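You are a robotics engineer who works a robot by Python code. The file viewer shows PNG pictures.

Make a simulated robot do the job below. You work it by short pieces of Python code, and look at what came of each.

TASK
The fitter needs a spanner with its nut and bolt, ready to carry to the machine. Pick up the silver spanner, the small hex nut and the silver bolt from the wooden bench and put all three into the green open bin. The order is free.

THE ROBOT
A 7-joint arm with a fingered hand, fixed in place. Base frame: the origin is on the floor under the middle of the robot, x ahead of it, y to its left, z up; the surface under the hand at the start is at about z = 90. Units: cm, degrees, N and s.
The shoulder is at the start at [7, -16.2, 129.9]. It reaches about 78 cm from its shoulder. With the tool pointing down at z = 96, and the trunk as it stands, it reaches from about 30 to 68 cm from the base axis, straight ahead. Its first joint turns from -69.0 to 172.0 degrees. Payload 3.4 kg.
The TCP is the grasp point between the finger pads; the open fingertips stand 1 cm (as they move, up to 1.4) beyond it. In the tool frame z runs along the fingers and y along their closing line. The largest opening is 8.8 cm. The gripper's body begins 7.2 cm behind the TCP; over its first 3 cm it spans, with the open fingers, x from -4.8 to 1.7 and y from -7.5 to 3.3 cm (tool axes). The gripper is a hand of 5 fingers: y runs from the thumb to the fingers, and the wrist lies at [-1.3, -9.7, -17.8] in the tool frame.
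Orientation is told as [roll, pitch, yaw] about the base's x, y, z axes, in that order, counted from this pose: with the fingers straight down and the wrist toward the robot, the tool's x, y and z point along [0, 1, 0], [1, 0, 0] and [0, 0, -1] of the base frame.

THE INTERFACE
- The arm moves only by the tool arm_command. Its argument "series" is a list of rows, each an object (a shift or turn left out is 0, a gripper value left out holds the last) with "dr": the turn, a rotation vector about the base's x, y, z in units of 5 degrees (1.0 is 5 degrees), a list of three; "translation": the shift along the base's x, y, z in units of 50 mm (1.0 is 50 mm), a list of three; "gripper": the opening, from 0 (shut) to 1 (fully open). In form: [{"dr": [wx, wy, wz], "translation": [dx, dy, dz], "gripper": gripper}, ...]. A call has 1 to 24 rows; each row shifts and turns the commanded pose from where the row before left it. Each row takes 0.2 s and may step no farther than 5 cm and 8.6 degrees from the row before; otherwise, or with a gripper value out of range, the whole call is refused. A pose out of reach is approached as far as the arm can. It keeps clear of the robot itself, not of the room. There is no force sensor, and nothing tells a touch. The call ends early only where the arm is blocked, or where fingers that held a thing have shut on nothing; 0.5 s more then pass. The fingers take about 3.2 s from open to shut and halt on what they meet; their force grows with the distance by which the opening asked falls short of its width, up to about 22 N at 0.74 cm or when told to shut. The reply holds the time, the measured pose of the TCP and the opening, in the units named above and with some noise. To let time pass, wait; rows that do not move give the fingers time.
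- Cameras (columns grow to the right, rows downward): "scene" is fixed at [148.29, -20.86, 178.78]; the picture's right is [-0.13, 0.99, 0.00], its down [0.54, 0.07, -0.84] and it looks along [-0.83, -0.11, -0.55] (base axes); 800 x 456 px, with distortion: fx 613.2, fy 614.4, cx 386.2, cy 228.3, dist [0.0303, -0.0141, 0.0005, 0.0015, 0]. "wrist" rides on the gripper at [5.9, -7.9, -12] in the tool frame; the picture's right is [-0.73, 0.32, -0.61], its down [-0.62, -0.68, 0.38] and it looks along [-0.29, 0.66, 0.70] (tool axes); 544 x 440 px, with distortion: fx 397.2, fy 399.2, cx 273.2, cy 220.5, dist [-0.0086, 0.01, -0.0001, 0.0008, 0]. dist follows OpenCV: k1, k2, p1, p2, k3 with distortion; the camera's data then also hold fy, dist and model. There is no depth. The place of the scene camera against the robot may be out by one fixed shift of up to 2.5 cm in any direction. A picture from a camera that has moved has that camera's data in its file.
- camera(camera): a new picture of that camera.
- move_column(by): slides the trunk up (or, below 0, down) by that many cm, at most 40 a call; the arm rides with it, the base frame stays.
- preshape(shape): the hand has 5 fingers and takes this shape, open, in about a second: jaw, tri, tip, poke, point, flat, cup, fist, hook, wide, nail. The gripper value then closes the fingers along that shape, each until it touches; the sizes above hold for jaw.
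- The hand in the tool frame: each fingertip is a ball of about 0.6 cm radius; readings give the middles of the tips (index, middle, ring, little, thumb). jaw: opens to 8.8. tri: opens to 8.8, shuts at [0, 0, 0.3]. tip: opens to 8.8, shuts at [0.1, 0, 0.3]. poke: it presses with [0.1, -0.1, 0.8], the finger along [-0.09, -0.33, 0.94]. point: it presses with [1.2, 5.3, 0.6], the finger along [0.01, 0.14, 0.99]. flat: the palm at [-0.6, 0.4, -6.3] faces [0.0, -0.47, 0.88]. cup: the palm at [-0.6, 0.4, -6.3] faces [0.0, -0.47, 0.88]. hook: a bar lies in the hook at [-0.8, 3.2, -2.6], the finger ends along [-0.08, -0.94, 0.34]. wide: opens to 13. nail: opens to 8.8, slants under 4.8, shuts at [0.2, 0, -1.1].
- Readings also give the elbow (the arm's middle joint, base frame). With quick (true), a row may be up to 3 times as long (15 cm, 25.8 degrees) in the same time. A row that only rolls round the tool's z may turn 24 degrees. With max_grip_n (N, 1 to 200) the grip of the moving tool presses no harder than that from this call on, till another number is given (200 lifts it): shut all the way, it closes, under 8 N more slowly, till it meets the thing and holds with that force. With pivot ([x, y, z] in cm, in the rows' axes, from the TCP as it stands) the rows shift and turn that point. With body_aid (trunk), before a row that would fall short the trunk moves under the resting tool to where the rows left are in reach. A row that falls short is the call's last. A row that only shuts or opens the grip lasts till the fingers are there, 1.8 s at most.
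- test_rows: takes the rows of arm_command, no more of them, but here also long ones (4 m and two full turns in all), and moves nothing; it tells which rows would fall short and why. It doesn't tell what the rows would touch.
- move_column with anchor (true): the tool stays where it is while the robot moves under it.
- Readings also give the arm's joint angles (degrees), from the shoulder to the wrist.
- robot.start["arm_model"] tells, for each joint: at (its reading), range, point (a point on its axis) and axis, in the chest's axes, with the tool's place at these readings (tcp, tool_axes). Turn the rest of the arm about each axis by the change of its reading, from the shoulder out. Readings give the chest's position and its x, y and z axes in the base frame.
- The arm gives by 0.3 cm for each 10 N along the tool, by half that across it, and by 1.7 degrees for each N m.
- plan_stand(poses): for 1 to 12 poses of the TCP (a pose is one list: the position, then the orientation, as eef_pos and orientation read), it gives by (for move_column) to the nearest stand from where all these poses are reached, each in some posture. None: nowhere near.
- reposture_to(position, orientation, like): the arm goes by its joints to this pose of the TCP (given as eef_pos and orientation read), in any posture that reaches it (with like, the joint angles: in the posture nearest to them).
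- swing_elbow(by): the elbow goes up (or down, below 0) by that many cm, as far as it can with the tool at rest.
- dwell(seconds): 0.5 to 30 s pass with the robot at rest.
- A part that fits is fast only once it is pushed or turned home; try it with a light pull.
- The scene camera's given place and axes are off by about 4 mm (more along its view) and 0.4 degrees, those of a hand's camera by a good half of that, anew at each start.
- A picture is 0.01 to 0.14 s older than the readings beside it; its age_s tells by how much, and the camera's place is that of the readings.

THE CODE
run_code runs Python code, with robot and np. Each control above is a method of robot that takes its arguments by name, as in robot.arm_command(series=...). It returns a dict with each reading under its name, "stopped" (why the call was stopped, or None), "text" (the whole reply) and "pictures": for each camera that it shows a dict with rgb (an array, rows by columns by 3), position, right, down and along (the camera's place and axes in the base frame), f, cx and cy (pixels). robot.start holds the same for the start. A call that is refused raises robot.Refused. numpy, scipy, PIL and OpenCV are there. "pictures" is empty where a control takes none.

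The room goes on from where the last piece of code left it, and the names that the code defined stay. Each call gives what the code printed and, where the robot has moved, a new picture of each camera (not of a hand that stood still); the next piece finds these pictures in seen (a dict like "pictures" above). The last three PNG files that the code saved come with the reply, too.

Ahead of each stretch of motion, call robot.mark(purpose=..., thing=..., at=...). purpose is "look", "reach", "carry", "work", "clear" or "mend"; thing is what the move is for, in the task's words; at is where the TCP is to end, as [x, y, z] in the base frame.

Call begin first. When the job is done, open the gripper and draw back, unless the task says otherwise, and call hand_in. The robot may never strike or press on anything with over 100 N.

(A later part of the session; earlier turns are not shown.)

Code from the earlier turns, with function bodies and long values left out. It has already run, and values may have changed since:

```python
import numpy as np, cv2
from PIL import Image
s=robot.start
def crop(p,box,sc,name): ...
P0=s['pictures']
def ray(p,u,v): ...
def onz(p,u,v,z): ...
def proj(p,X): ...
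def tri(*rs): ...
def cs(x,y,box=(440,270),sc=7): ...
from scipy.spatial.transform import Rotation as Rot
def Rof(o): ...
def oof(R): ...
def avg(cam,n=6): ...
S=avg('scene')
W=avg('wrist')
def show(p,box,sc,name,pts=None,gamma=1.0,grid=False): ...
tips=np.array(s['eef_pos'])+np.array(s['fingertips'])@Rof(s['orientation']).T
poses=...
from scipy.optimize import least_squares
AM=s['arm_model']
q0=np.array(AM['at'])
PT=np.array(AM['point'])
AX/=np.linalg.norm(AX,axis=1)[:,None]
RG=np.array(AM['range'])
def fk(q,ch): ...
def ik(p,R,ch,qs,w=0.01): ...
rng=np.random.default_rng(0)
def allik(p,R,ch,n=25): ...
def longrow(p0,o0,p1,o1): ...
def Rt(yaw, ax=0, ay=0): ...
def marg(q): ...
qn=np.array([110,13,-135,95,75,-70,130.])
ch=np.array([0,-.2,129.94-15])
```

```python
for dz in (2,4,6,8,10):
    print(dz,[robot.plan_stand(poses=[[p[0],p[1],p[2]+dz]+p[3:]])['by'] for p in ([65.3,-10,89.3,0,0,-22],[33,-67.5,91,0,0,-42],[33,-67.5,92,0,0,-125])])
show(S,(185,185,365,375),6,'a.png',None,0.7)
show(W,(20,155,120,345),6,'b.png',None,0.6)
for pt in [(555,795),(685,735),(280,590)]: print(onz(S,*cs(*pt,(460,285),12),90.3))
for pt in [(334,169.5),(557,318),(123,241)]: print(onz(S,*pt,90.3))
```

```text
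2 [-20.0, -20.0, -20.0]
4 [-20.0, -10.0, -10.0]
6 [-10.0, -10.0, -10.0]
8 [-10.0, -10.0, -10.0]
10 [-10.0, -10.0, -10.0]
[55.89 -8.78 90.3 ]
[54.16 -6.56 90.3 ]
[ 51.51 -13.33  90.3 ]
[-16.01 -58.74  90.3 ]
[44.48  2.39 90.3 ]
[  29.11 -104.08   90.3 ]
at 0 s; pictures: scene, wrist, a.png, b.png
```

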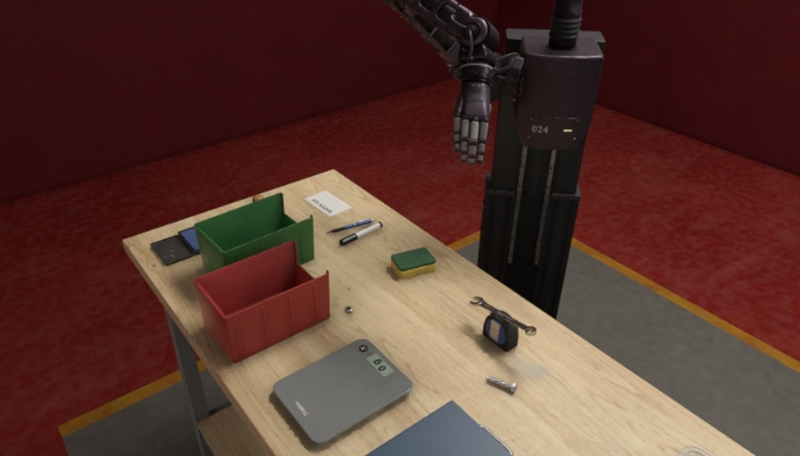

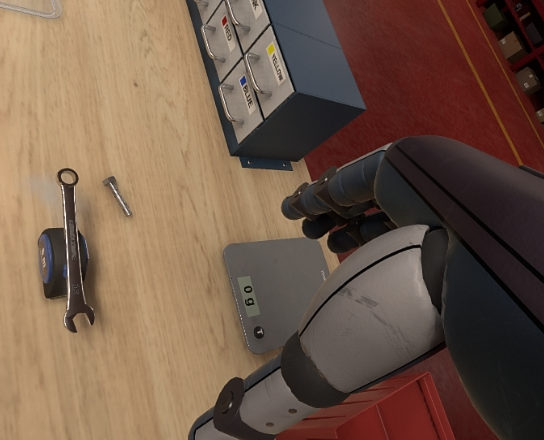

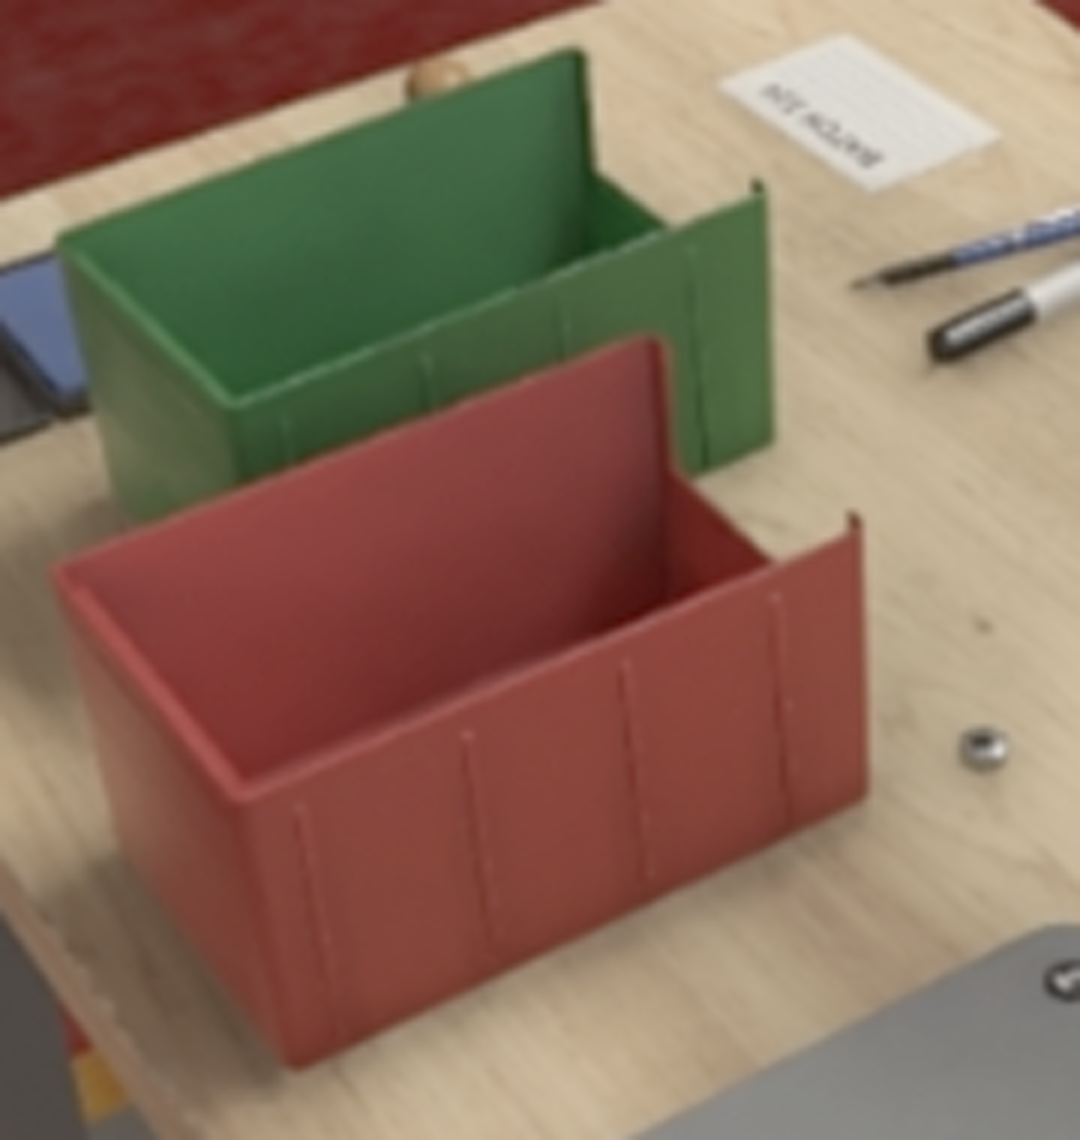

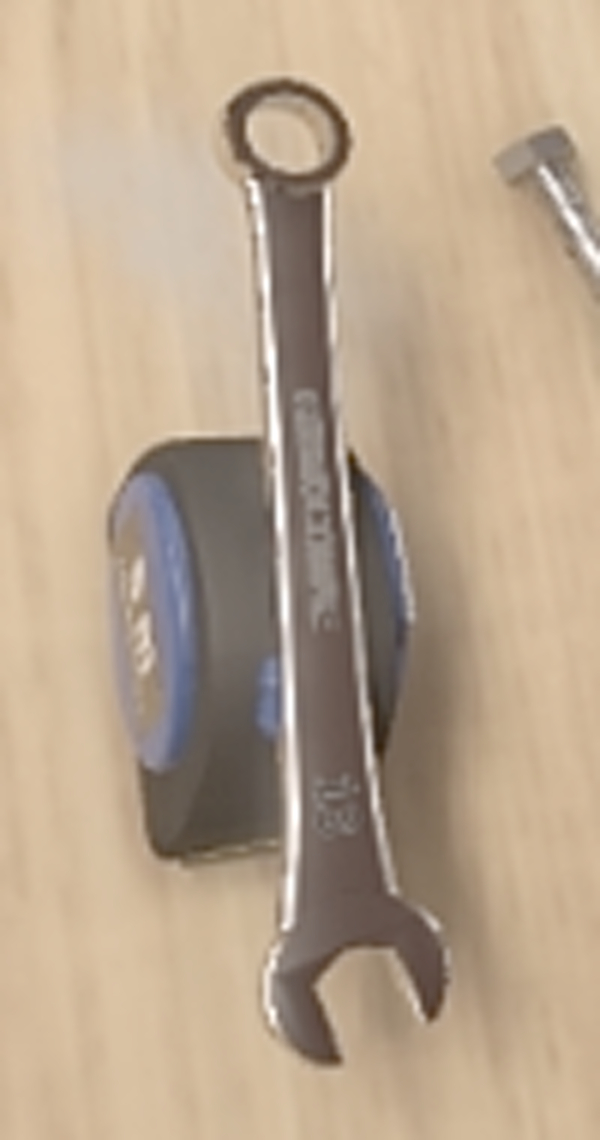

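```python
def fixS(p):
    p=dict(p);p['position']=np.array([148.29,-20.86,178.78])+np.array([-0.03,-0.36,0.05]);return p
S=fixS(S)
def bincorn(cx,cy,a,L,Wd,H,z0):
    u=np.array([np.cos(np.radians(a)),np.sin(np.radians(a)),0]);v=np.array([-u[1],u[0],0]);c=np.array([cx,cy,z0])
    return {f'{n1}{n2}{n3}':c+s1*L/2*u+s2*Wd/2*v+[0,0,s3*H] for n1,s1 in (('f',-1),('b',1)) for n2,s2 in (('l',1),('r',-1)) for n3,s3 in (('0',0),('1',1))}
red={'fl1':(860,520),'fl0':(869,798),'bl1':(243,800),'bl0':(297,1071),'br1':(52,570),'fr1':(662,335)}
grn={'fl1':(764,187),'fl0':(775,440),'bl1':(234,410),'br1':(54,240),'fr1':(582,44)}
def f(x,z0):
    r=[]
    for d,pp in ((red,x[:3]),(grn,x[3:6])):
        C=bincorn(*pp,*x[6:],z0)
        for k,v in d.items(): r+=list(proj(S,C[k])[0]-cs(*v,(185,185),6))
    return r
for z0 in (90,90.4):
    r=least_squares(f,[53,-59,-44,33,-67,-42,23,14,12],args=(z0,));print(z0,r.x,np.abs(r.fun).max())
    print(bincorn(*r.x[:3],*r.x[6:],z0)['fl0'],onz(S,*cs(985,749,(185,185),6),z0+.35))
```

```text
90 [ 53.13 -59.32 -45.24  33.03 -67.47 -42.85  22.89  14.09  12.18] 1.5558978115750506
[ 50.07 -46.23  90.  ] [ 47.63 -42.76  90.35]
90.4 [ 53.55 -59.15 -45.24  33.55 -67.26 -42.85  22.78  14.03  12.12] 1.5558978336737823
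[ 50.51 -46.12  90.4 ] [ 48.09 -42.66  90.75]
at 0 s; pictures: none, as the robot has not moved
```

```python
robot.mark(purpose='reach',thing='small hex nut',at=[47.8,-42.7,90])
r=robot.move_column(by=-10);print(r['text'])
r=robot.preshape(shape='nail');print(r['text'])
last=r
```

```text
time: 1.8
eef_pos: [41.89, -17.95, 118.36]
orientation: [0.2, 0.0, 0.0]
grip_width: 8.79
shape: jaw
fingertips: [[0.48, 4.87, 0.18], [-0.9, 4.94, 0.36], [-2.31, 5.03, 0.04], [-3.64, 4.8, -1.56], [-0.03, -5.02, 0.04]]
joint angles: [-11.4, 134.7, 30.7, 128.6, 98.2, -52.7, 65.6]
elbow: [14.26, -37.01, 141.64]
trunk travel left (down, up): [-68.6, 25.4]
chest position: [0.0, -0.22, 119.9]
chest axes: [[1.0, 0.0, -0.0001], [0.0, 1.0, 0.0017], [0.0001, -0.0017, 1.0]]
time: 2.7
eef_pos: [41.9, -17.97, 118.31]
orientation: [0.2, 0.0, 0.0]
grip_width: 8.59
shape: nail
fingertips: [[0.01, 4.79, 0.21], [-0.82, -0.25, -3.42], [-2.06, -0.6, -4.25], [-3.12, -0.65, -4.63], [-0.03, -5.02, 0.04]]
joint angles: [-11.4, 134.7, 30.7, 128.7, 98.1, -52.6, 65.6]
elbow: [14.26, -37.01, 141.64]
trunk travel left (down, up): [-68.6, 25.4]
chest position: [0.01, -0.24, 119.9]
chest axes: [[1.0, 0.0, -0.0002], [0.0, 1.0, 0.0018], [0.0002, -0.0018, 1.0]]
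at 3 s; pictures: scene, wrist
```

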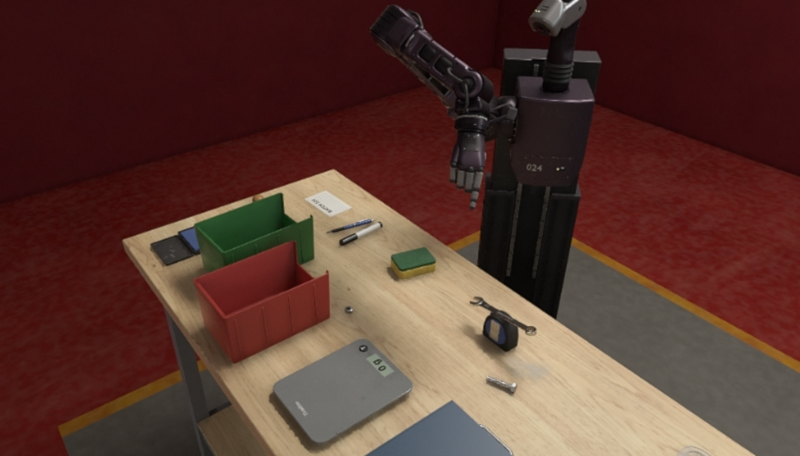

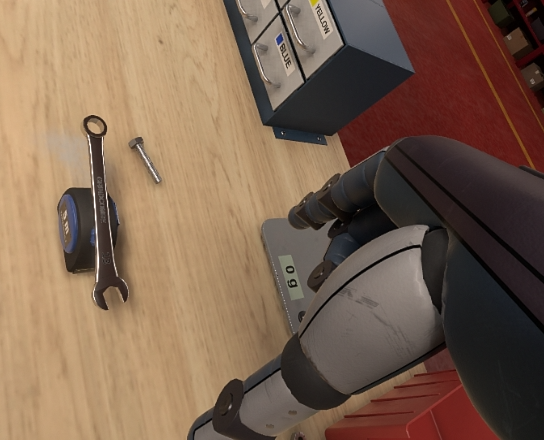

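```python
W1=avg('wrist');S1=fixS(avg('scene'))
from scipy.interpolate import PchipInterpolator
from scipy.spatial.transform import Slerp
cmd={'p':np.array([41.9,-18.0,118.3]),'R':Rof([0.1,0,0])}
def mkrows(wps,step=3.5,rstep=6.5,grip=None,n=None):
    Ps=np.array([cmd['p']]+[np.array(w[0],float) for w in wps]);Rs=[cmd['R']]+[w[1] for w in wps]
    d=[max(np.linalg.norm(Ps[i+1]-Ps[i])/step,np.degrees(Rot.from_matrix(Rs[i+1]@Rs[i].T).magnitude())/rstep,1e-3) for i in range(len(wps))]
    t=np.r_[0,np.cumsum(d)]
    if n is None: n=int(np.ceil(t[-1]))+(1 if t[-1]>2 else 0)
    w=np.ones(n)
    if n>3: w[0]=w[-1]=0.5
    ts=np.minimum(np.cumsum(w)/w.sum()*t[-1],t[-1])
    P=PchipInterpolator(t,Ps)(ts);RR=Slerp(t,Rot.from_matrix(Rs))(ts).as_matrix()
    rows=[];p=cmd['p'];R=cmd['R']
    for i in range(n):
        row={'translation':[float(x) for x in (P[i]-p)/5],'dr':[float(x) for x in Rot.from_matrix(RR[i]@R.T).as_rotvec(degrees=True)/5]}
        if grip is not None: row['gripper']=float(grip)
        rows.append(row);p=P[i];R=RR[i]
    return rows,P,RR
def test(wps,**k):
    rows,P,RR=mkrows(wps,**k);print(len(rows),'rows:',robot.test_rows(series=rows)['text'])
def brief(r):
    print({k:r.get(k) for k in ('stopped','time','eef_pos','orientation','grip_width','joint angles','elbow','chest position')});print('index,thumb',r['fingertips'][0],r['fingertips'][4])
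def go(wps,kw={},**k):
    global last
    rows,P,RR=mkrows(wps,**k);r=robot.arm_command(series=rows,**kw);last=r
    cmd['p']=P[-1];cmd['R']=RR[-1];brief(r);print('cmd',cmd['p'],oof(cmd['R']))
    if r['stopped']: print(r['text'])
    return r
show(W1,(270,400,330,440),10,'a.png',[[47.63,-42.76,90.35],[48.09,-42.66,90.75]])
test([([45.5,-36,109],Rt(-32)),([46.3,-41.2,99],Rt(-45))],grip=0.3)
for yaw in (-15,-30,-60,-75,-90): test([([45.5,-36,109],Rt(-32)),([46.3,-41.2,99],Rt(-45)),([47.8,-42.7,89.5],Rt(yaw))],grip=0.3)
```

```text
11 rows: every row is in reach
fingertips at the last pose, as now bent (base frame): [[49.7, -44.5, 98.8], [45.6, -41.6, 102.5], [44.4, -42.2, 103.2], [43.6, -42.8, 103.6], [42.8, -37.6, 98.9]]
15 rows: every row is in reach
fingertips at the last pose, as now bent (base frame): [[52.4, -43.9, 89.3], [47.4, -43.3, 93.0], [46.7, -44.5, 93.7], [46.3, -45.4, 94.1], [43.0, -41.3, 89.4]]
13 rows: every row is in reach
fingertips at the last pose, as now bent (base frame): [[51.9, -45.0, 89.3], [47.2, -43.2, 93.0], [46.2, -44.1, 93.7], [45.6, -44.9, 94.1], [43.4, -40.1, 89.4]]
13 rows: every row is in reach
fingertips at the last pose, as now bent (base frame): [[50.2, -46.8, 89.3], [47.0, -42.8, 93.0], [45.7, -43.1, 93.7], [44.7, -43.5, 94.1], [45.3, -38.3, 89.4]]
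15 rows: every row is in reach
fingertips at the last pose, as now bent (base frame): [[49.0, -47.3, 89.3], [47.0, -42.6, 93.0], [45.6, -42.6, 93.7], [44.6, -42.7, 94.1], [46.5, -37.8, 89.4]]
18 rows: every row is in reach
fingertips at the last pose, as now bent (base frame): [[47.8, -47.4, 89.3], [47.0, -42.4, 93.0], [45.7, -42.0, 93.7], [44.7, -41.9, 94.1], [47.8, -37.6, 89.4]]
at 3 s; pictures: scene, wrist, a.png
```

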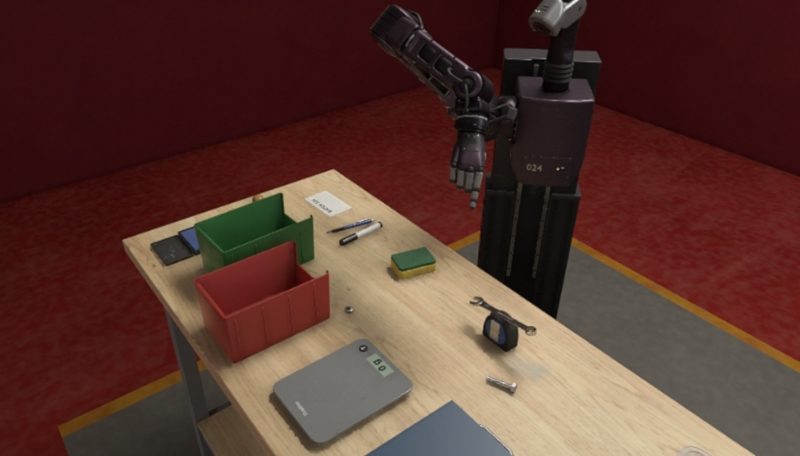

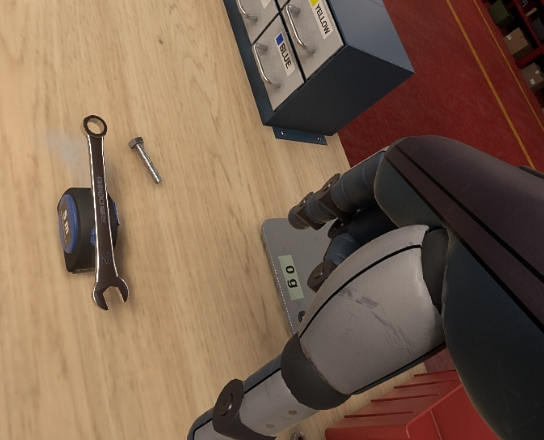

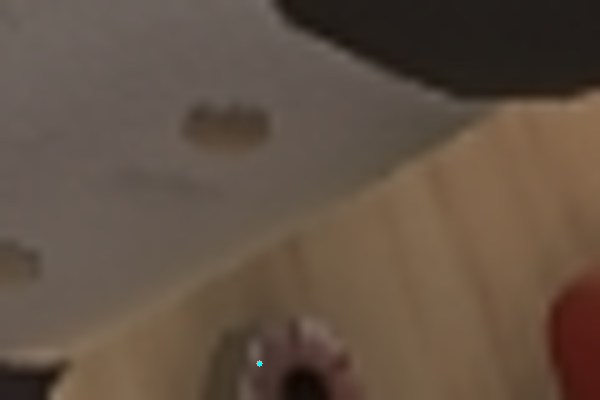

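```python
r=go([([45.3,-36,109],Rt(-32)),([46.3,-41.2,99],Rt(-45))],grip=0.3)
W2=avg('wrist');S2=fixS(avg('scene'));r2=r
def tipsW(r): return np.array(r['eef_pos'])+np.array(r['fingertips'])@Rof(r['orientation']).T
print(proj(W2,[47.9,-42.7,90.6]))
show(W2,(120,240,330,400),5,'a.png',np.r_[tipsW(r)[[0,4]],[[47.63,-42.76,90.35],[48.09,-42.66,90.75]]])
show(S2,(290,190,400,330),7,'b.png',tipsW(r)[[0,4]],0.7)
```

```text
{'stopped': None, 'time': 5.4, 'eef_pos': [46.39, -41.16, 98.98], 'orientation': [0.0, 0.3, -44.9], 'grip_width': 2.63, 'joint angles': [-34.7, 118.1, 9.7, 111.6, 58.7, -54.4, 100.0], 'elbow': [17.58, -43.35, 130.53], 'chest position': [-0.01, -0.23, 119.95]}
index,thumb [0.22, 1.9, -1.03] [0.13, -1.98, -1.07]
cmd [ 46.3 -41.2  99. ] [  0.   0. -45.]
[[186.46 303.77]]
at 5 s; pictures: scene, wrist, a.png, b.png
```

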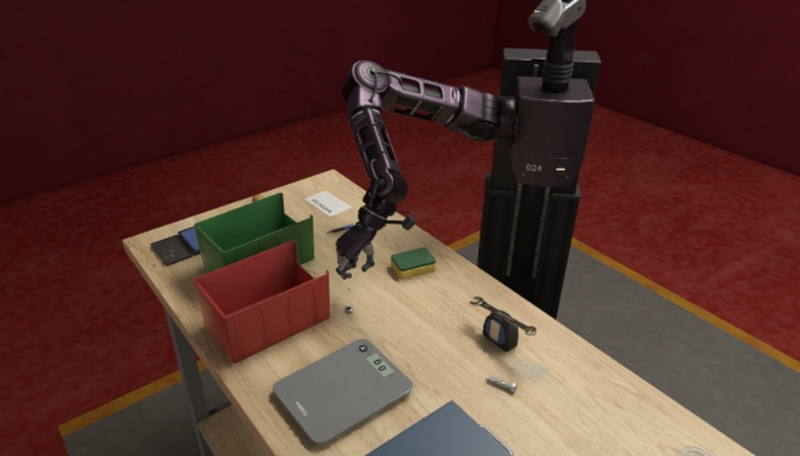

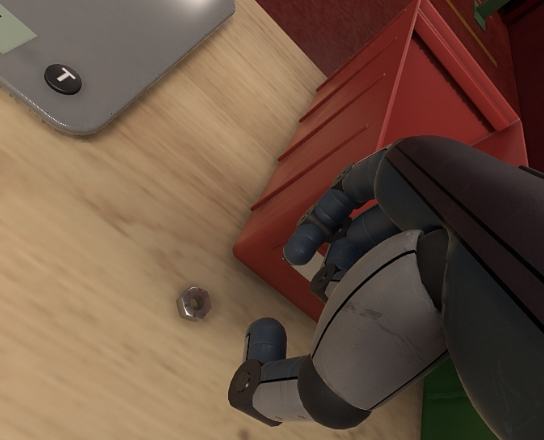

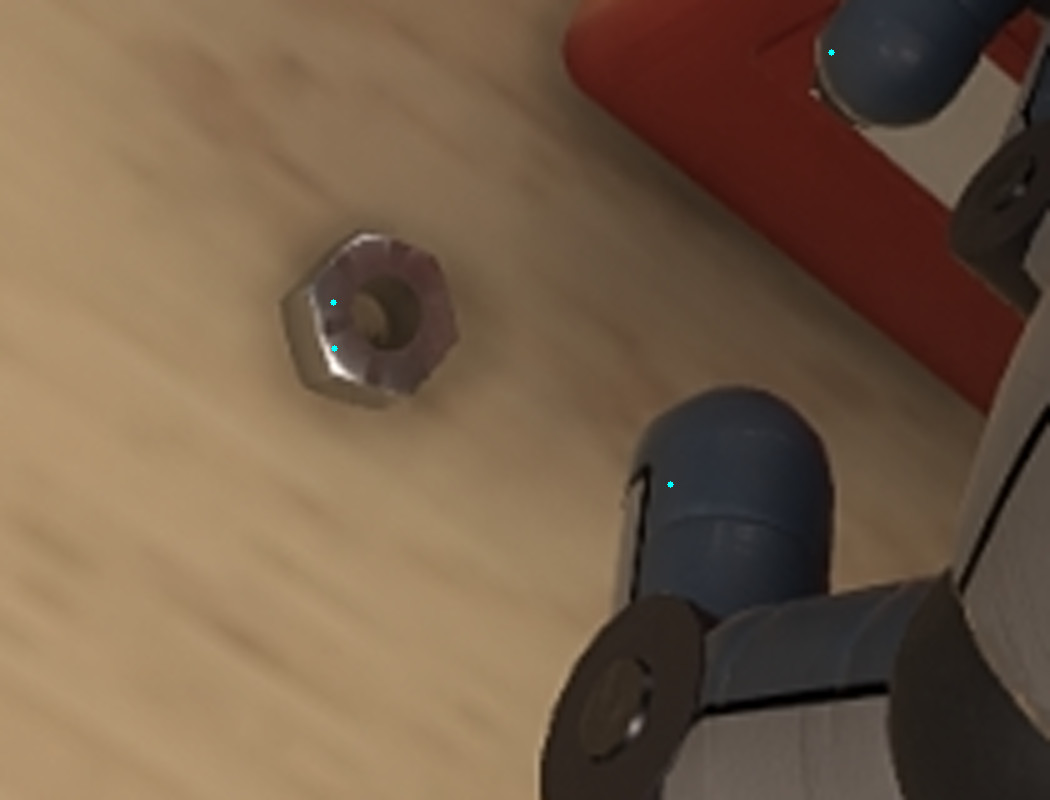

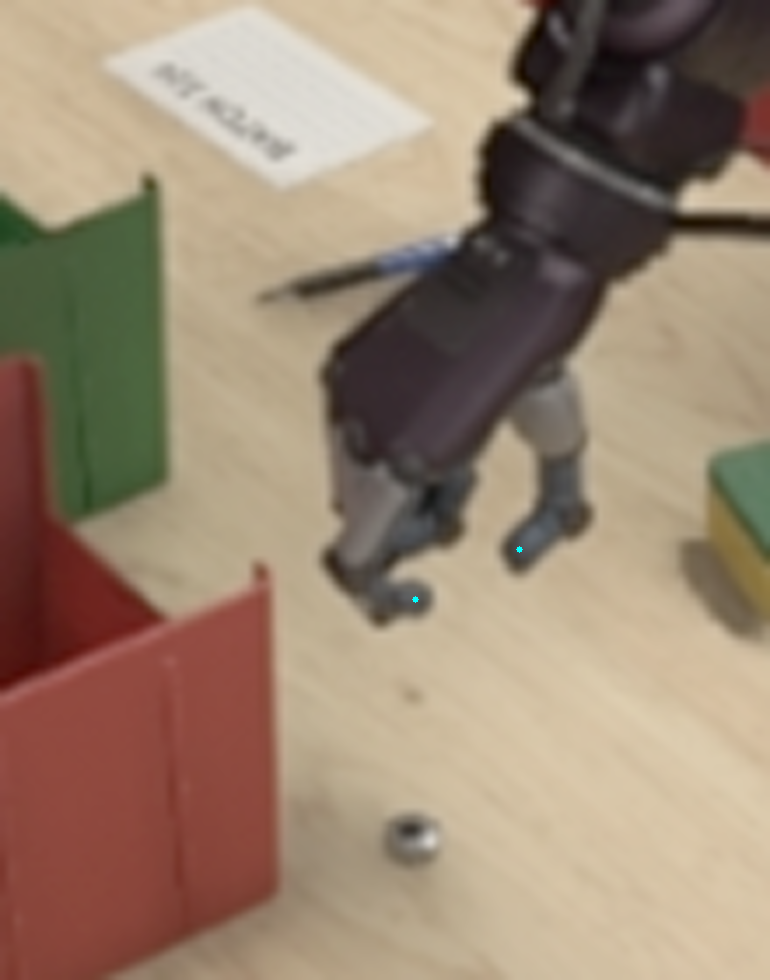

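```python
def tile(items,name,sc=10,half=24,gamma=0.7,cols=3):
    ims=[]
    for p,(u,v) in items:
        u0,v0=int(u)-half,int(v)-half
        a=np.pad(p['rgb'],((100,100),(100,100),(0,0)))[v0+100:v0+100+2*half,u0+100:u0+100+2*half]
        a=cv2.resize((255*(a/255.)**gamma).astype(np.uint8),None,fx=sc,fy=sc,interpolation=cv2.INTER_CUBIC)
        for k in range(2*half):
            if (u0+k)%10==0:
                x=int((k+.5)*sc);cv2.line(a,(x,0),(x,8),(255,255,0),1);cv2.putText(a,str(u0+k),(x-14,22),0,0.45,(255,255,0),1)
            if (v0+k)%10==0:
                y=int((k+.5)*sc);cv2.line(a,(0,y),(8,y),(255,255,0),1);cv2.putText(a,str(v0+k),(10,y+5),0,0.45,(255,255,0),1)
        cv2.circle(a,(int((u-u0+.5)*sc),int((v-v0+.5)*sc)),2,(0,255,255),-1)
        ims.append(a)
    while len(ims)%cols: ims.append(np.zeros_like(ims[0]))
    Image.fromarray(np.vstack([np.hstack(ims[i:i+cols]) for i in range(0,len(ims),cols)])).save(name)
def camR(p): 
    M=np.array([p['right'],p['down'],p['along']]).T;U,_,V=np.linalg.svd(M);return U@V
for p,pos,o in ((W,s['eef_pos'],s['orientation']),(P0['wrist'],s['eef_pos'],s['orientation']),(W1,[41.9,-17.97,118.31],[.2,0,0]),(W2,r2['eef_pos'],r2['orientation'])):
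    R=Rof(o);print(p['position'],R.T@(p['position']-pos));print((R.T@camR(p)).T.round(4).tolist())
for i in range(3):
    q=robot.camera(camera='wrist');print(q.keys(),q['pictures']['wrist']['position'],q['pictures']['wrist']['along'].tolist())
R=Rof(r2['orientation']);CT=R.T@(W2['position']-r2['eef_pos']);CR=R.T@camR(W2)
WT=dict(W2,position=CT,right=CR[:,0],down=CR[:,1],along=CR[:,2])
ft=[(W,s['fingertips'][0]),(W,s['fingertips'][1]),(W,s['fingertips'][2]),(W1,[0.01,4.79,0.21]),(W2,r2['fingertips'][0]),(W2,r2['fingertips'][4])]
for p,t in ft: print(proj(WT,t),0.6*397/((t-CT)@CR[:,2]))
tile([(p,proj(WT,t)[0]) for p,t in ft],'a.png',sc=6,half=36)
```

```text
[ 34.03 -12.14 140.37] [  5.97  -7.91 -12.07]
[[-0.725, 0.3225, -0.6086], [-0.6248, -0.6798, 0.3841], [-0.2898, 0.6587, 0.6944]]
[ 34.03 -12.14 140.37] [  5.97  -7.91 -12.07]
[[-0.725, 0.3225, -0.6086], [-0.6248, -0.6798, 0.3841], [-0.2898, 0.6587, 0.6944]]
[ 33.99 -12.24 130.53] [  5.77  -7.91 -12.2 ]
[[-0.7247, 0.3228, -0.6087], [-0.6248, -0.6803, 0.3832], [-0.2904, 0.6581, 0.6947]]
[ 45.04 -31.45 111.18] [  5.93  -7.87 -12.16]
[[-0.7254, 0.3211, -0.6088], [-0.6235, -0.6812, 0.3837], [-0.2915, 0.6579, 0.6944]]
dict_keys(['stopped', 'text', 'taken', 'pictures']) [ 45.04 -31.45 111.18] [0.2577, -0.6683, -0.6979]
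dict_keys(['stopped', 'text', 'taken', 'pictures']) [ 45.04 -31.45 111.18] [0.2577, -0.6683, -0.6979]
dict_keys(['stopped', 'text', 'taken', 'pictures']) [ 45.04 -31.45 111.18] [0.2577, -0.6683, -0.6979]
[[284.57 208.61]] 12.848075195528775
[[303.23 227.39]] 12.462690012619262
[[328.42 241.63]] 12.303045344760886
[[290.84 216.37]] 12.775581902968483
[[285.81 249.99]] 15.055634626985043
[[253.66 336.33]] 17.95420377097561
at 5 s; pictures: a.png
```

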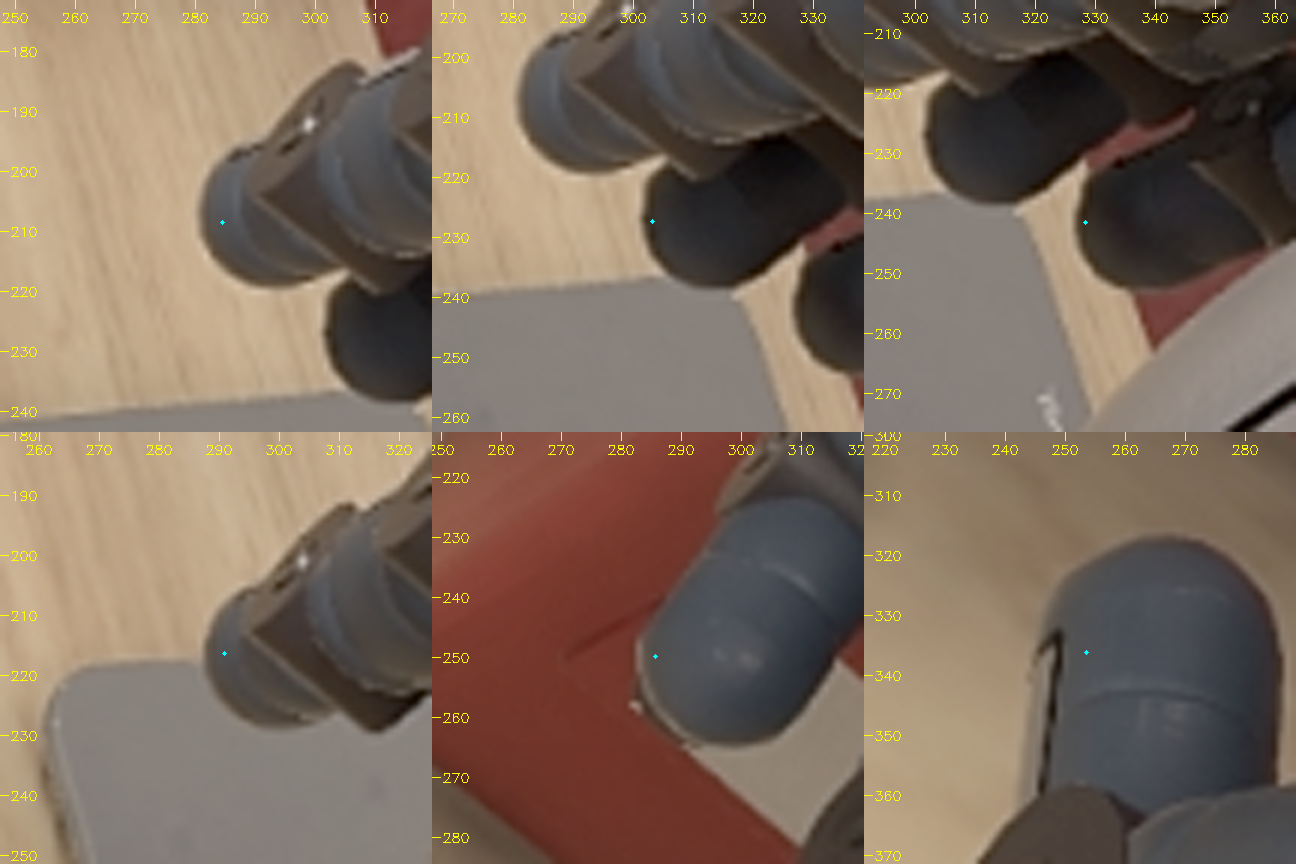

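```python
def ortho(p,z,x0,x1,y0,y1,res):
    xs=np.arange(x0,x1,res);ys=np.arange(y1,y0,-res)
    X,Y=np.meshgrid(xs,ys);Pn=np.stack([X.ravel(),Y.ravel(),np.full(X.size,z)],1)-p['position']
    zc=Pn@p['along'];x=Pn@p['right']/zc;y=Pn@p['down']/zc;r2_=x*x+y*y;k1,k2,p1,p2,_=p['dist']
    g=1+k1*r2_+k2*r2_**2
    u=(x*g+2*p1*x*y+p2*(r2_+2*x*x))*p['f']+p['cx'];v=(y*g+p1*(r2_+2*y*y)+2*p2*x*y)*p['fy']+p['cy']
    bad=(zc<1)|(r2_>1.2);u[bad]=-100;v[bad]=-100
    return cv2.remap(p['rgb'],u.reshape(X.shape).astype(np.float32),v.reshape(X.shape).astype(np.float32),cv2.INTER_CUBIC)
CT0=np.array([5.9,-7.9,-12.03]);CR0=camR({'right':np.array([-0.725,0.3221,-0.6087]),'down':np.array([-0.6244,-0.6804,0.3837]),'along':np.array([-0.2906,0.6582,0.6945])})
views={}
def addview(n,p,pos,o):
    R=Rof(o);Rc=Rot.from_matrix([R@CR0,camR(p)]).mean().as_matrix()
    views[n]=dict(p,position=(np.array(pos)+R@CT0+p['position'])/2,right=Rc[:,0],down=Rc[:,1],along=Rc[:,2])
addview('W0',W,s['eef_pos'],s['orientation']);addview('W1',W1,[41.9,-17.97,118.33],[.2,0,0]);addview('W2',W2,r2['eef_pos'],r2['orientation'])
views['S']=dict(S,position=np.array([148.29,-20.86,178.78]))
views['T']=dict(W2,position=CT0,right=CR0[:,0],down=CR0[:,1],along=CR0[:,2])
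def adj(p,d):
    R=camR(p);pos=p['position']+R@d[:3];R=R@Rot.from_rotvec(d[3:],degrees=True).as_matrix()
    return dict(p,position=pos,right=R[:,0],down=R[:,1],along=R[:,2])
known=[('T',t,uv,1.0) for (_,t),uv in zip(ft,[(293.6,207),(314.1,226),(339,240.7),(300,216.5),(298.3,250),(266.5,337)])]
known+=[('S',tips[i],cs(*uv,(430,70),8),0.8) for i,uv in enumerate([(398,718),(332,729),(270,711),(215,632)])]
known+=[('S',tipsW(r2)[i],cs(*uv,(290,190),7),0.8) for i,uv in ((0,(415,599)),(4,(520,553)))]
obs={'nut':{'W1':(299.8,438.3),'W2':(197,302.3),'S':cs(983,741,(185,185),6)},
'T':{'W0':(258.5,332.5),'W2':(63.5,76.5),'S':cs(772,713,(170,170),4)},
'ring':{'W0':cs(290,130,(20,155),6),'W1':(95.5,125.5),'S':cs(852,535,(460,285),12)},
'tipA':{'W0':cs(432,1020,(20,155),6),'W1':(126,302),'S':cs(122,200,(460,285),12)},
'tipB':{'W0':cs(338,1062,(20,155),6),'W1':(108,309.5),'S':cs(168,150,(460,285),12)},
'cabtop':{'W0':(295.5,91.5),'W1':(328,45),'S':(452,401)},
'cabtop2':{'W0':(366,108.5),'W1':(414,71)},
}
items=[(views[v],uv) for k in obs for v,uv in obs[k].items()]
tile(items[:12],'a.png',sc=8,half=20,cols=3);tile(items[12:],'b.png',sc=8,half=20,cols=3)
Image.fromarray(np.vstack([np.hstack([ortho(views[n],90.2,35,95,-55,15,0.1) for n in ns]) for ns in (('W0','W1'),('W2','S'))])).save('c.png')
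```

```text
at 5 s; pictures: a.png, b.png, c.png
```

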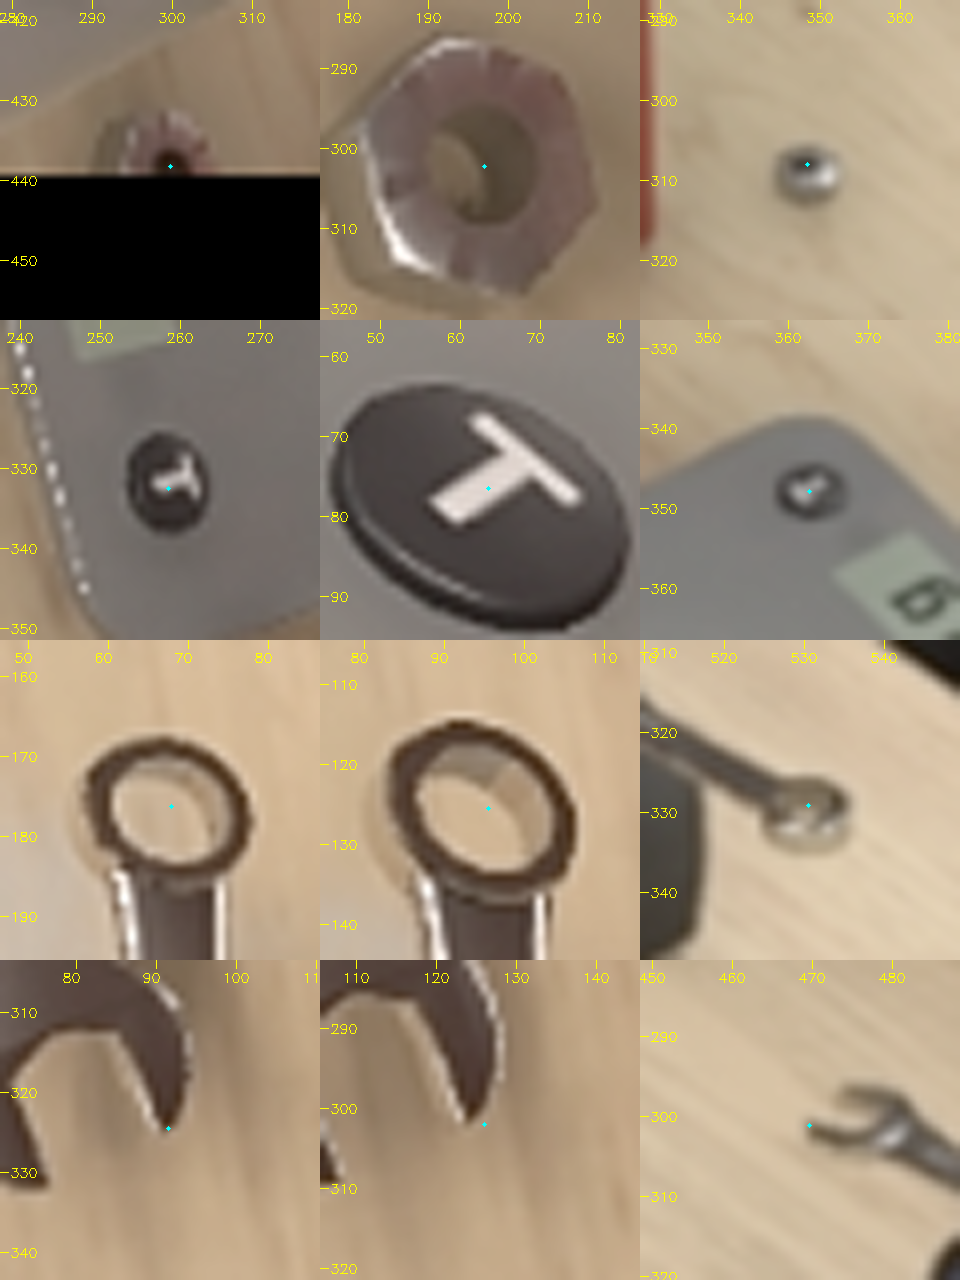

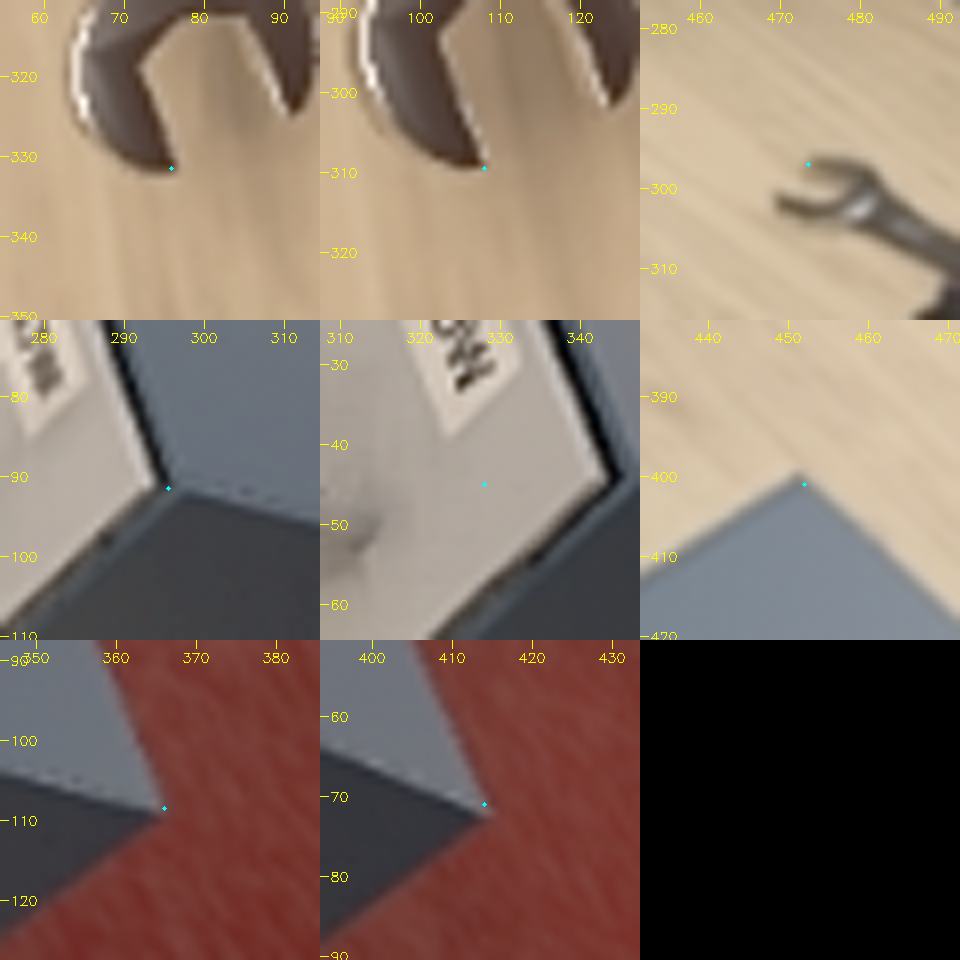

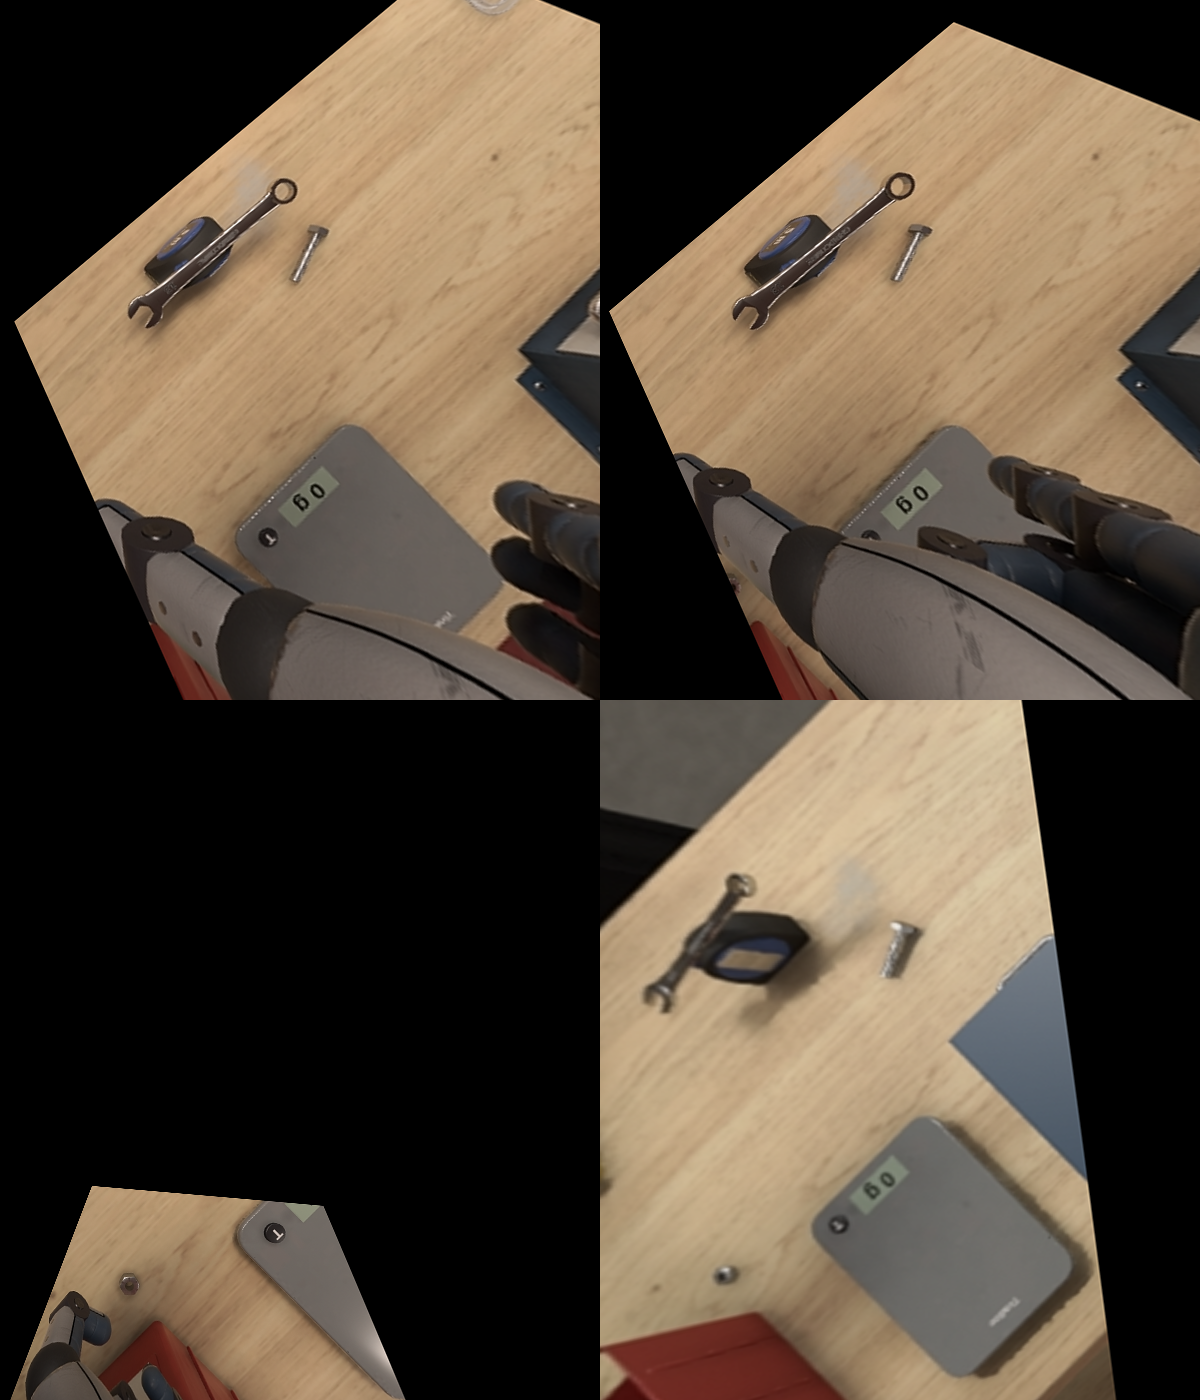

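```python
obs['ring'].update(W0=(67.8,176.7),W1=(94.8,125.2));obs['tipA'].update(W0=(91.2,324.7),W1=(124.2,301.8));obs['cabtop'].update(W0=(296.8,91.5),W1=(346.8,44.3),S=(451.6,399.7));obs['cabtop2'].update(W0=(366.3,109.5),W1=(415,72.5))
obs['T'].update(W0=(258.8,331.7));obs['nut'].update(W2=(196.8,302.0))
plane=[]
def hp(a,s1,s2):
    g=np.log(a.astype(np.float32).mean(2)+5);return cv2.GaussianBlur(g,(0,0),s1)-cv2.GaussianBlur(g,(0,0),s2)
def wood(a):
    a=a.astype(float);return (a[...,0]>95)&(a[...,1]/(a[...,0]+1)>0.7)&(a[...,1]/(a[...,0]+1)<0.92)&(a[...,2]/(a[...,0]+1)<0.74)
def match(V,n1,n2,z,box,res=0.08,h=28,sr=12,th=0.7,s1=2.0):
    A=ortho(V[n1],z,*box,res);B=ortho(V[n2],z,*box,res);m=cv2.erode((wood(A)&wood(B)).astype(np.uint8),np.ones((15,15)))>0
    a=hp(A,s1,8);b=hp(B,s1,8);out=[]
    for y in range(h+sr,a.shape[0]-h-sr,h+h//2):
        for x in range(h+sr,a.shape[1]-h-sr,h+h//2):
            if not m[y-h:y+h+1,x-h:x+h+1].all(): continue
            c=cv2.matchTemplate(b[y-h-sr:y+h+sr+1,x-h-sr:x+h+sr+1],a[y-h:y+h+1,x-h:x+h+1],cv2.TM_CCOEFF_NORMED)
            j,i=np.unravel_index(c.argmax(),c.shape)
            if c.max()<th or min(i,j)==0 or max(i,j)==2*sr: continue
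            g=np.array([c[j,i+1]-c[j,i-1],c[j+1,i]-c[j-1,i]])/2;xy=(c[j+1,i+1]+c[j-1,i-1]-c[j+1,i-1]-c[j-1,i+1])/4
            H=np.array([[c[j,i+1]+c[j,i-1]-2*c[j,i],xy],[xy,c[j+1,i]+c[j-1,i]-2*c[j,i]]]);d=np.clip(-np.linalg.solve(H,g),-1,1)+[i-sr,j-sr]
            X=np.array([box[0]+x*res,box[3]-y*res,z]);X2=X+[d[0]*res,-d[1]*res,0]
            out.append((n1,proj(V[n1],X)[0],n2,proj(V[n2],X2)[0]))
    print(n1,n2,len(out));return out
for a,b in (('W0','W1'),('W1','S'),('W0','S')): plane+=match(views,a,b,90.2,(35,95,-55,15))[::2]
for a,b in (('W2','S'),('W2','W1')): plane+=match(views,a,b,90.2,(35,70,-55,-30),h=16)
def bundle():
    names=[n for n in views if n[0]=='W']
    def mk(x):
        V={'S':adj(views['S'],x[6:12]),'T':adj(views['T'],x[:6])}
        for i,n in enumerate(names): V[n]=adj(views[n],x[:6]+x[13+6*i:19+6*i])
        return V
    def f(x):
        V=mk(x);r=[x[:3]/0.25,x[3:6]/0.25,x[6:9]/1.0,x[9:12]/0.4,[(x[12]-90)/1]]
        for i in range(len(names)): r+=[x[13+6*i:16+6*i]/0.06,x[16+6*i:19+6*i]/0.08]
        for n,X,uv,sg in known: r.append((proj(V[n],X)[0]-uv)/sg)
        for k,o in obs.items():
            X,_=tri(*[ray(V[n],*uv) for n,uv in o.items()])
            for n,uv in o.items(): r.append((proj(V[n],X)[0]-uv)/0.7)
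        for n1,u1,n2,u2 in plane: r.append((onz(V[n1],*u1,x[12])-onz(V[n2],*u2,x[12]))[:2]/0.15)
        return np.concatenate(r)
    r=least_squares(f,np.r_[np.zeros(12),90.2,np.zeros(6*len(names))],loss='soft_l1',diff_step=None)
    sd=np.sqrt(np.diag(np.linalg.inv(r.jac.T@r.jac)))
    print('wrist',r.x[:6],'scene',r.x[6:12],'z',r.x[12],sd[12],'rms',r.fun.std());print(r.x[13:].reshape(-1,6))
    return mk(r.x),r.x
V,BX=bundle()
for k,o in obs.items(): print(k,*tri(*[ray(V[n],*uv) for n,uv in o.items()]))
for n,X,uv,sg in known: print(n,proj(V[n],X)[0]-uv)
N,_=tri(*[ray(V[n],*uv) for n,uv in obs['nut'].items()])
Image.fromarray((255*(ortho(V['W2'],N[2],N[0]-1.5,N[0]+1.5,N[1]-1.5,N[1]+1.5,0.005)/255.)**.7).astype(np.uint8)).save('a.png')
print('red base',[onz(V['W2'],*uv,BX[12]) for uv in [(234,256),(317,322)]])
```

```text
W0 W1 81
W1 S 21
W0 S 24
W2 S 23
W2 W1 0
wrist [-0.4  -0.03  0.27 -0.06  0.12 -0.1 ] scene [ 0.09  0.22  0.19  0.17 -0.2  -0.14] z 90.25211297682117 0.12270531960646752 rms 0.31708602093013966
[[-0.   -0.   -0.01  0.01  0.   -0.01]
 [ 0.03 -0.    0.01 -0.01  0.03  0.  ]
 [-0.03  0.01  0.02 -0.01 -0.02 -0.01]]
nut [ 47.93 -42.69  91.1 ] [array([ 0.04,  0.03, -0.01]), array([-0.03, -0.  , -0.  ]), array([-0.  , -0.02,  0.01])]
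T [ 60.63 -37.39  92.23] [array([-0.02,  0.01, -0.02]), array([0.02, 0.01, 0.01]), array([ 0.  , -0.02,  0.  ])]
ring [58.1  -5.42 98.89] [array([ 0.  , -0.01, -0.  ]), array([-0.  ,  0.03,  0.01]), array([ 0.  , -0.02, -0.  ])]
tipA [ 47.72 -16.91  95.82] [array([ 0.02, -0.02,  0.01]), array([-0.03, -0.03, -0.01]), array([ 0.  ,  0.05, -0.  ])]
tipB [ 46.37 -16.13  95.91] [array([0.01, 0.03, 0.  ]), array([-0.01, -0.06,  0.  ]), array([ 0.  ,  0.03, -0.  ])]
cabtop [ 86.25 -19.62 108.92] [array([-0.  ,  0.02, -0.01]), array([ 0.  , -0.  ,  0.01]), array([ 0.  , -0.01, -0.  ])]
cabtop2 [ 97.85 -31.75 109.24] [array([ 0.,  0., -0.]), array([-0., -0.,  0.])]
T [0.93 0.13]
T [-0.94  0.35]
T [-0.37  0.23]
T [ 0.83 -1.44]
T [-0.77 -0.8 ]
T [0.2  0.65]
S [-0.39  0.33]
S [ 0.1  -0.42]
S [0.14 0.01]
S [0.25 0.9 ]
S [-0.11  0.4 ]
S [-0.31 -0.22]
red base [array([ 50.44, -46.61,  90.25]), array([ 44.96, -52.14,  90.25])]
at 5 s; pictures: a.png
```

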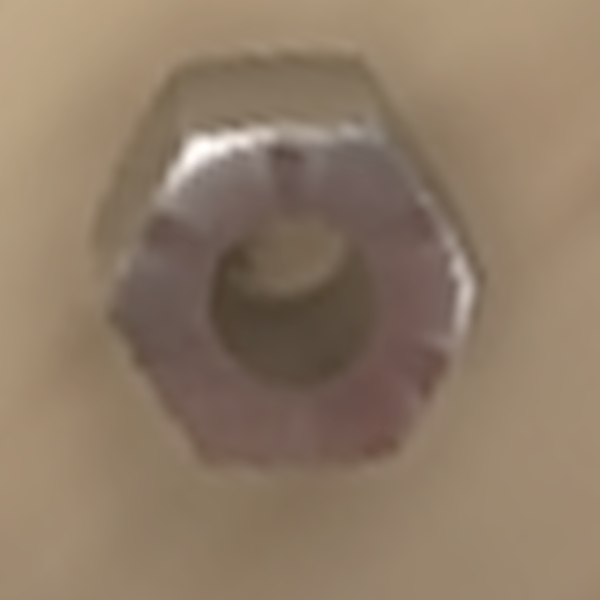

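```python
def scn(p): return dict(V['S'],rgb=p['rgb'])
S2=scn(S2);Rr=Rof(r2['orientation']);pp=np.array(r2['eef_pos'])
g=[pp+Rr@[0.6,y,z] for y in range(0,7,1) for z in range(-8,1,1)]
show(S2,(325,215,385,290),12,'a.png',g,0.55)
g=[[0.6,y,z] for y in range(0,7,1) for z in range(-8,1,1)]
show(dict(V['T'],rgb=W2['rgb']),(260,120,420,310),5,'b.png',g,0.55)
```

```text
at 5 s; pictures: a.png, b.png
```

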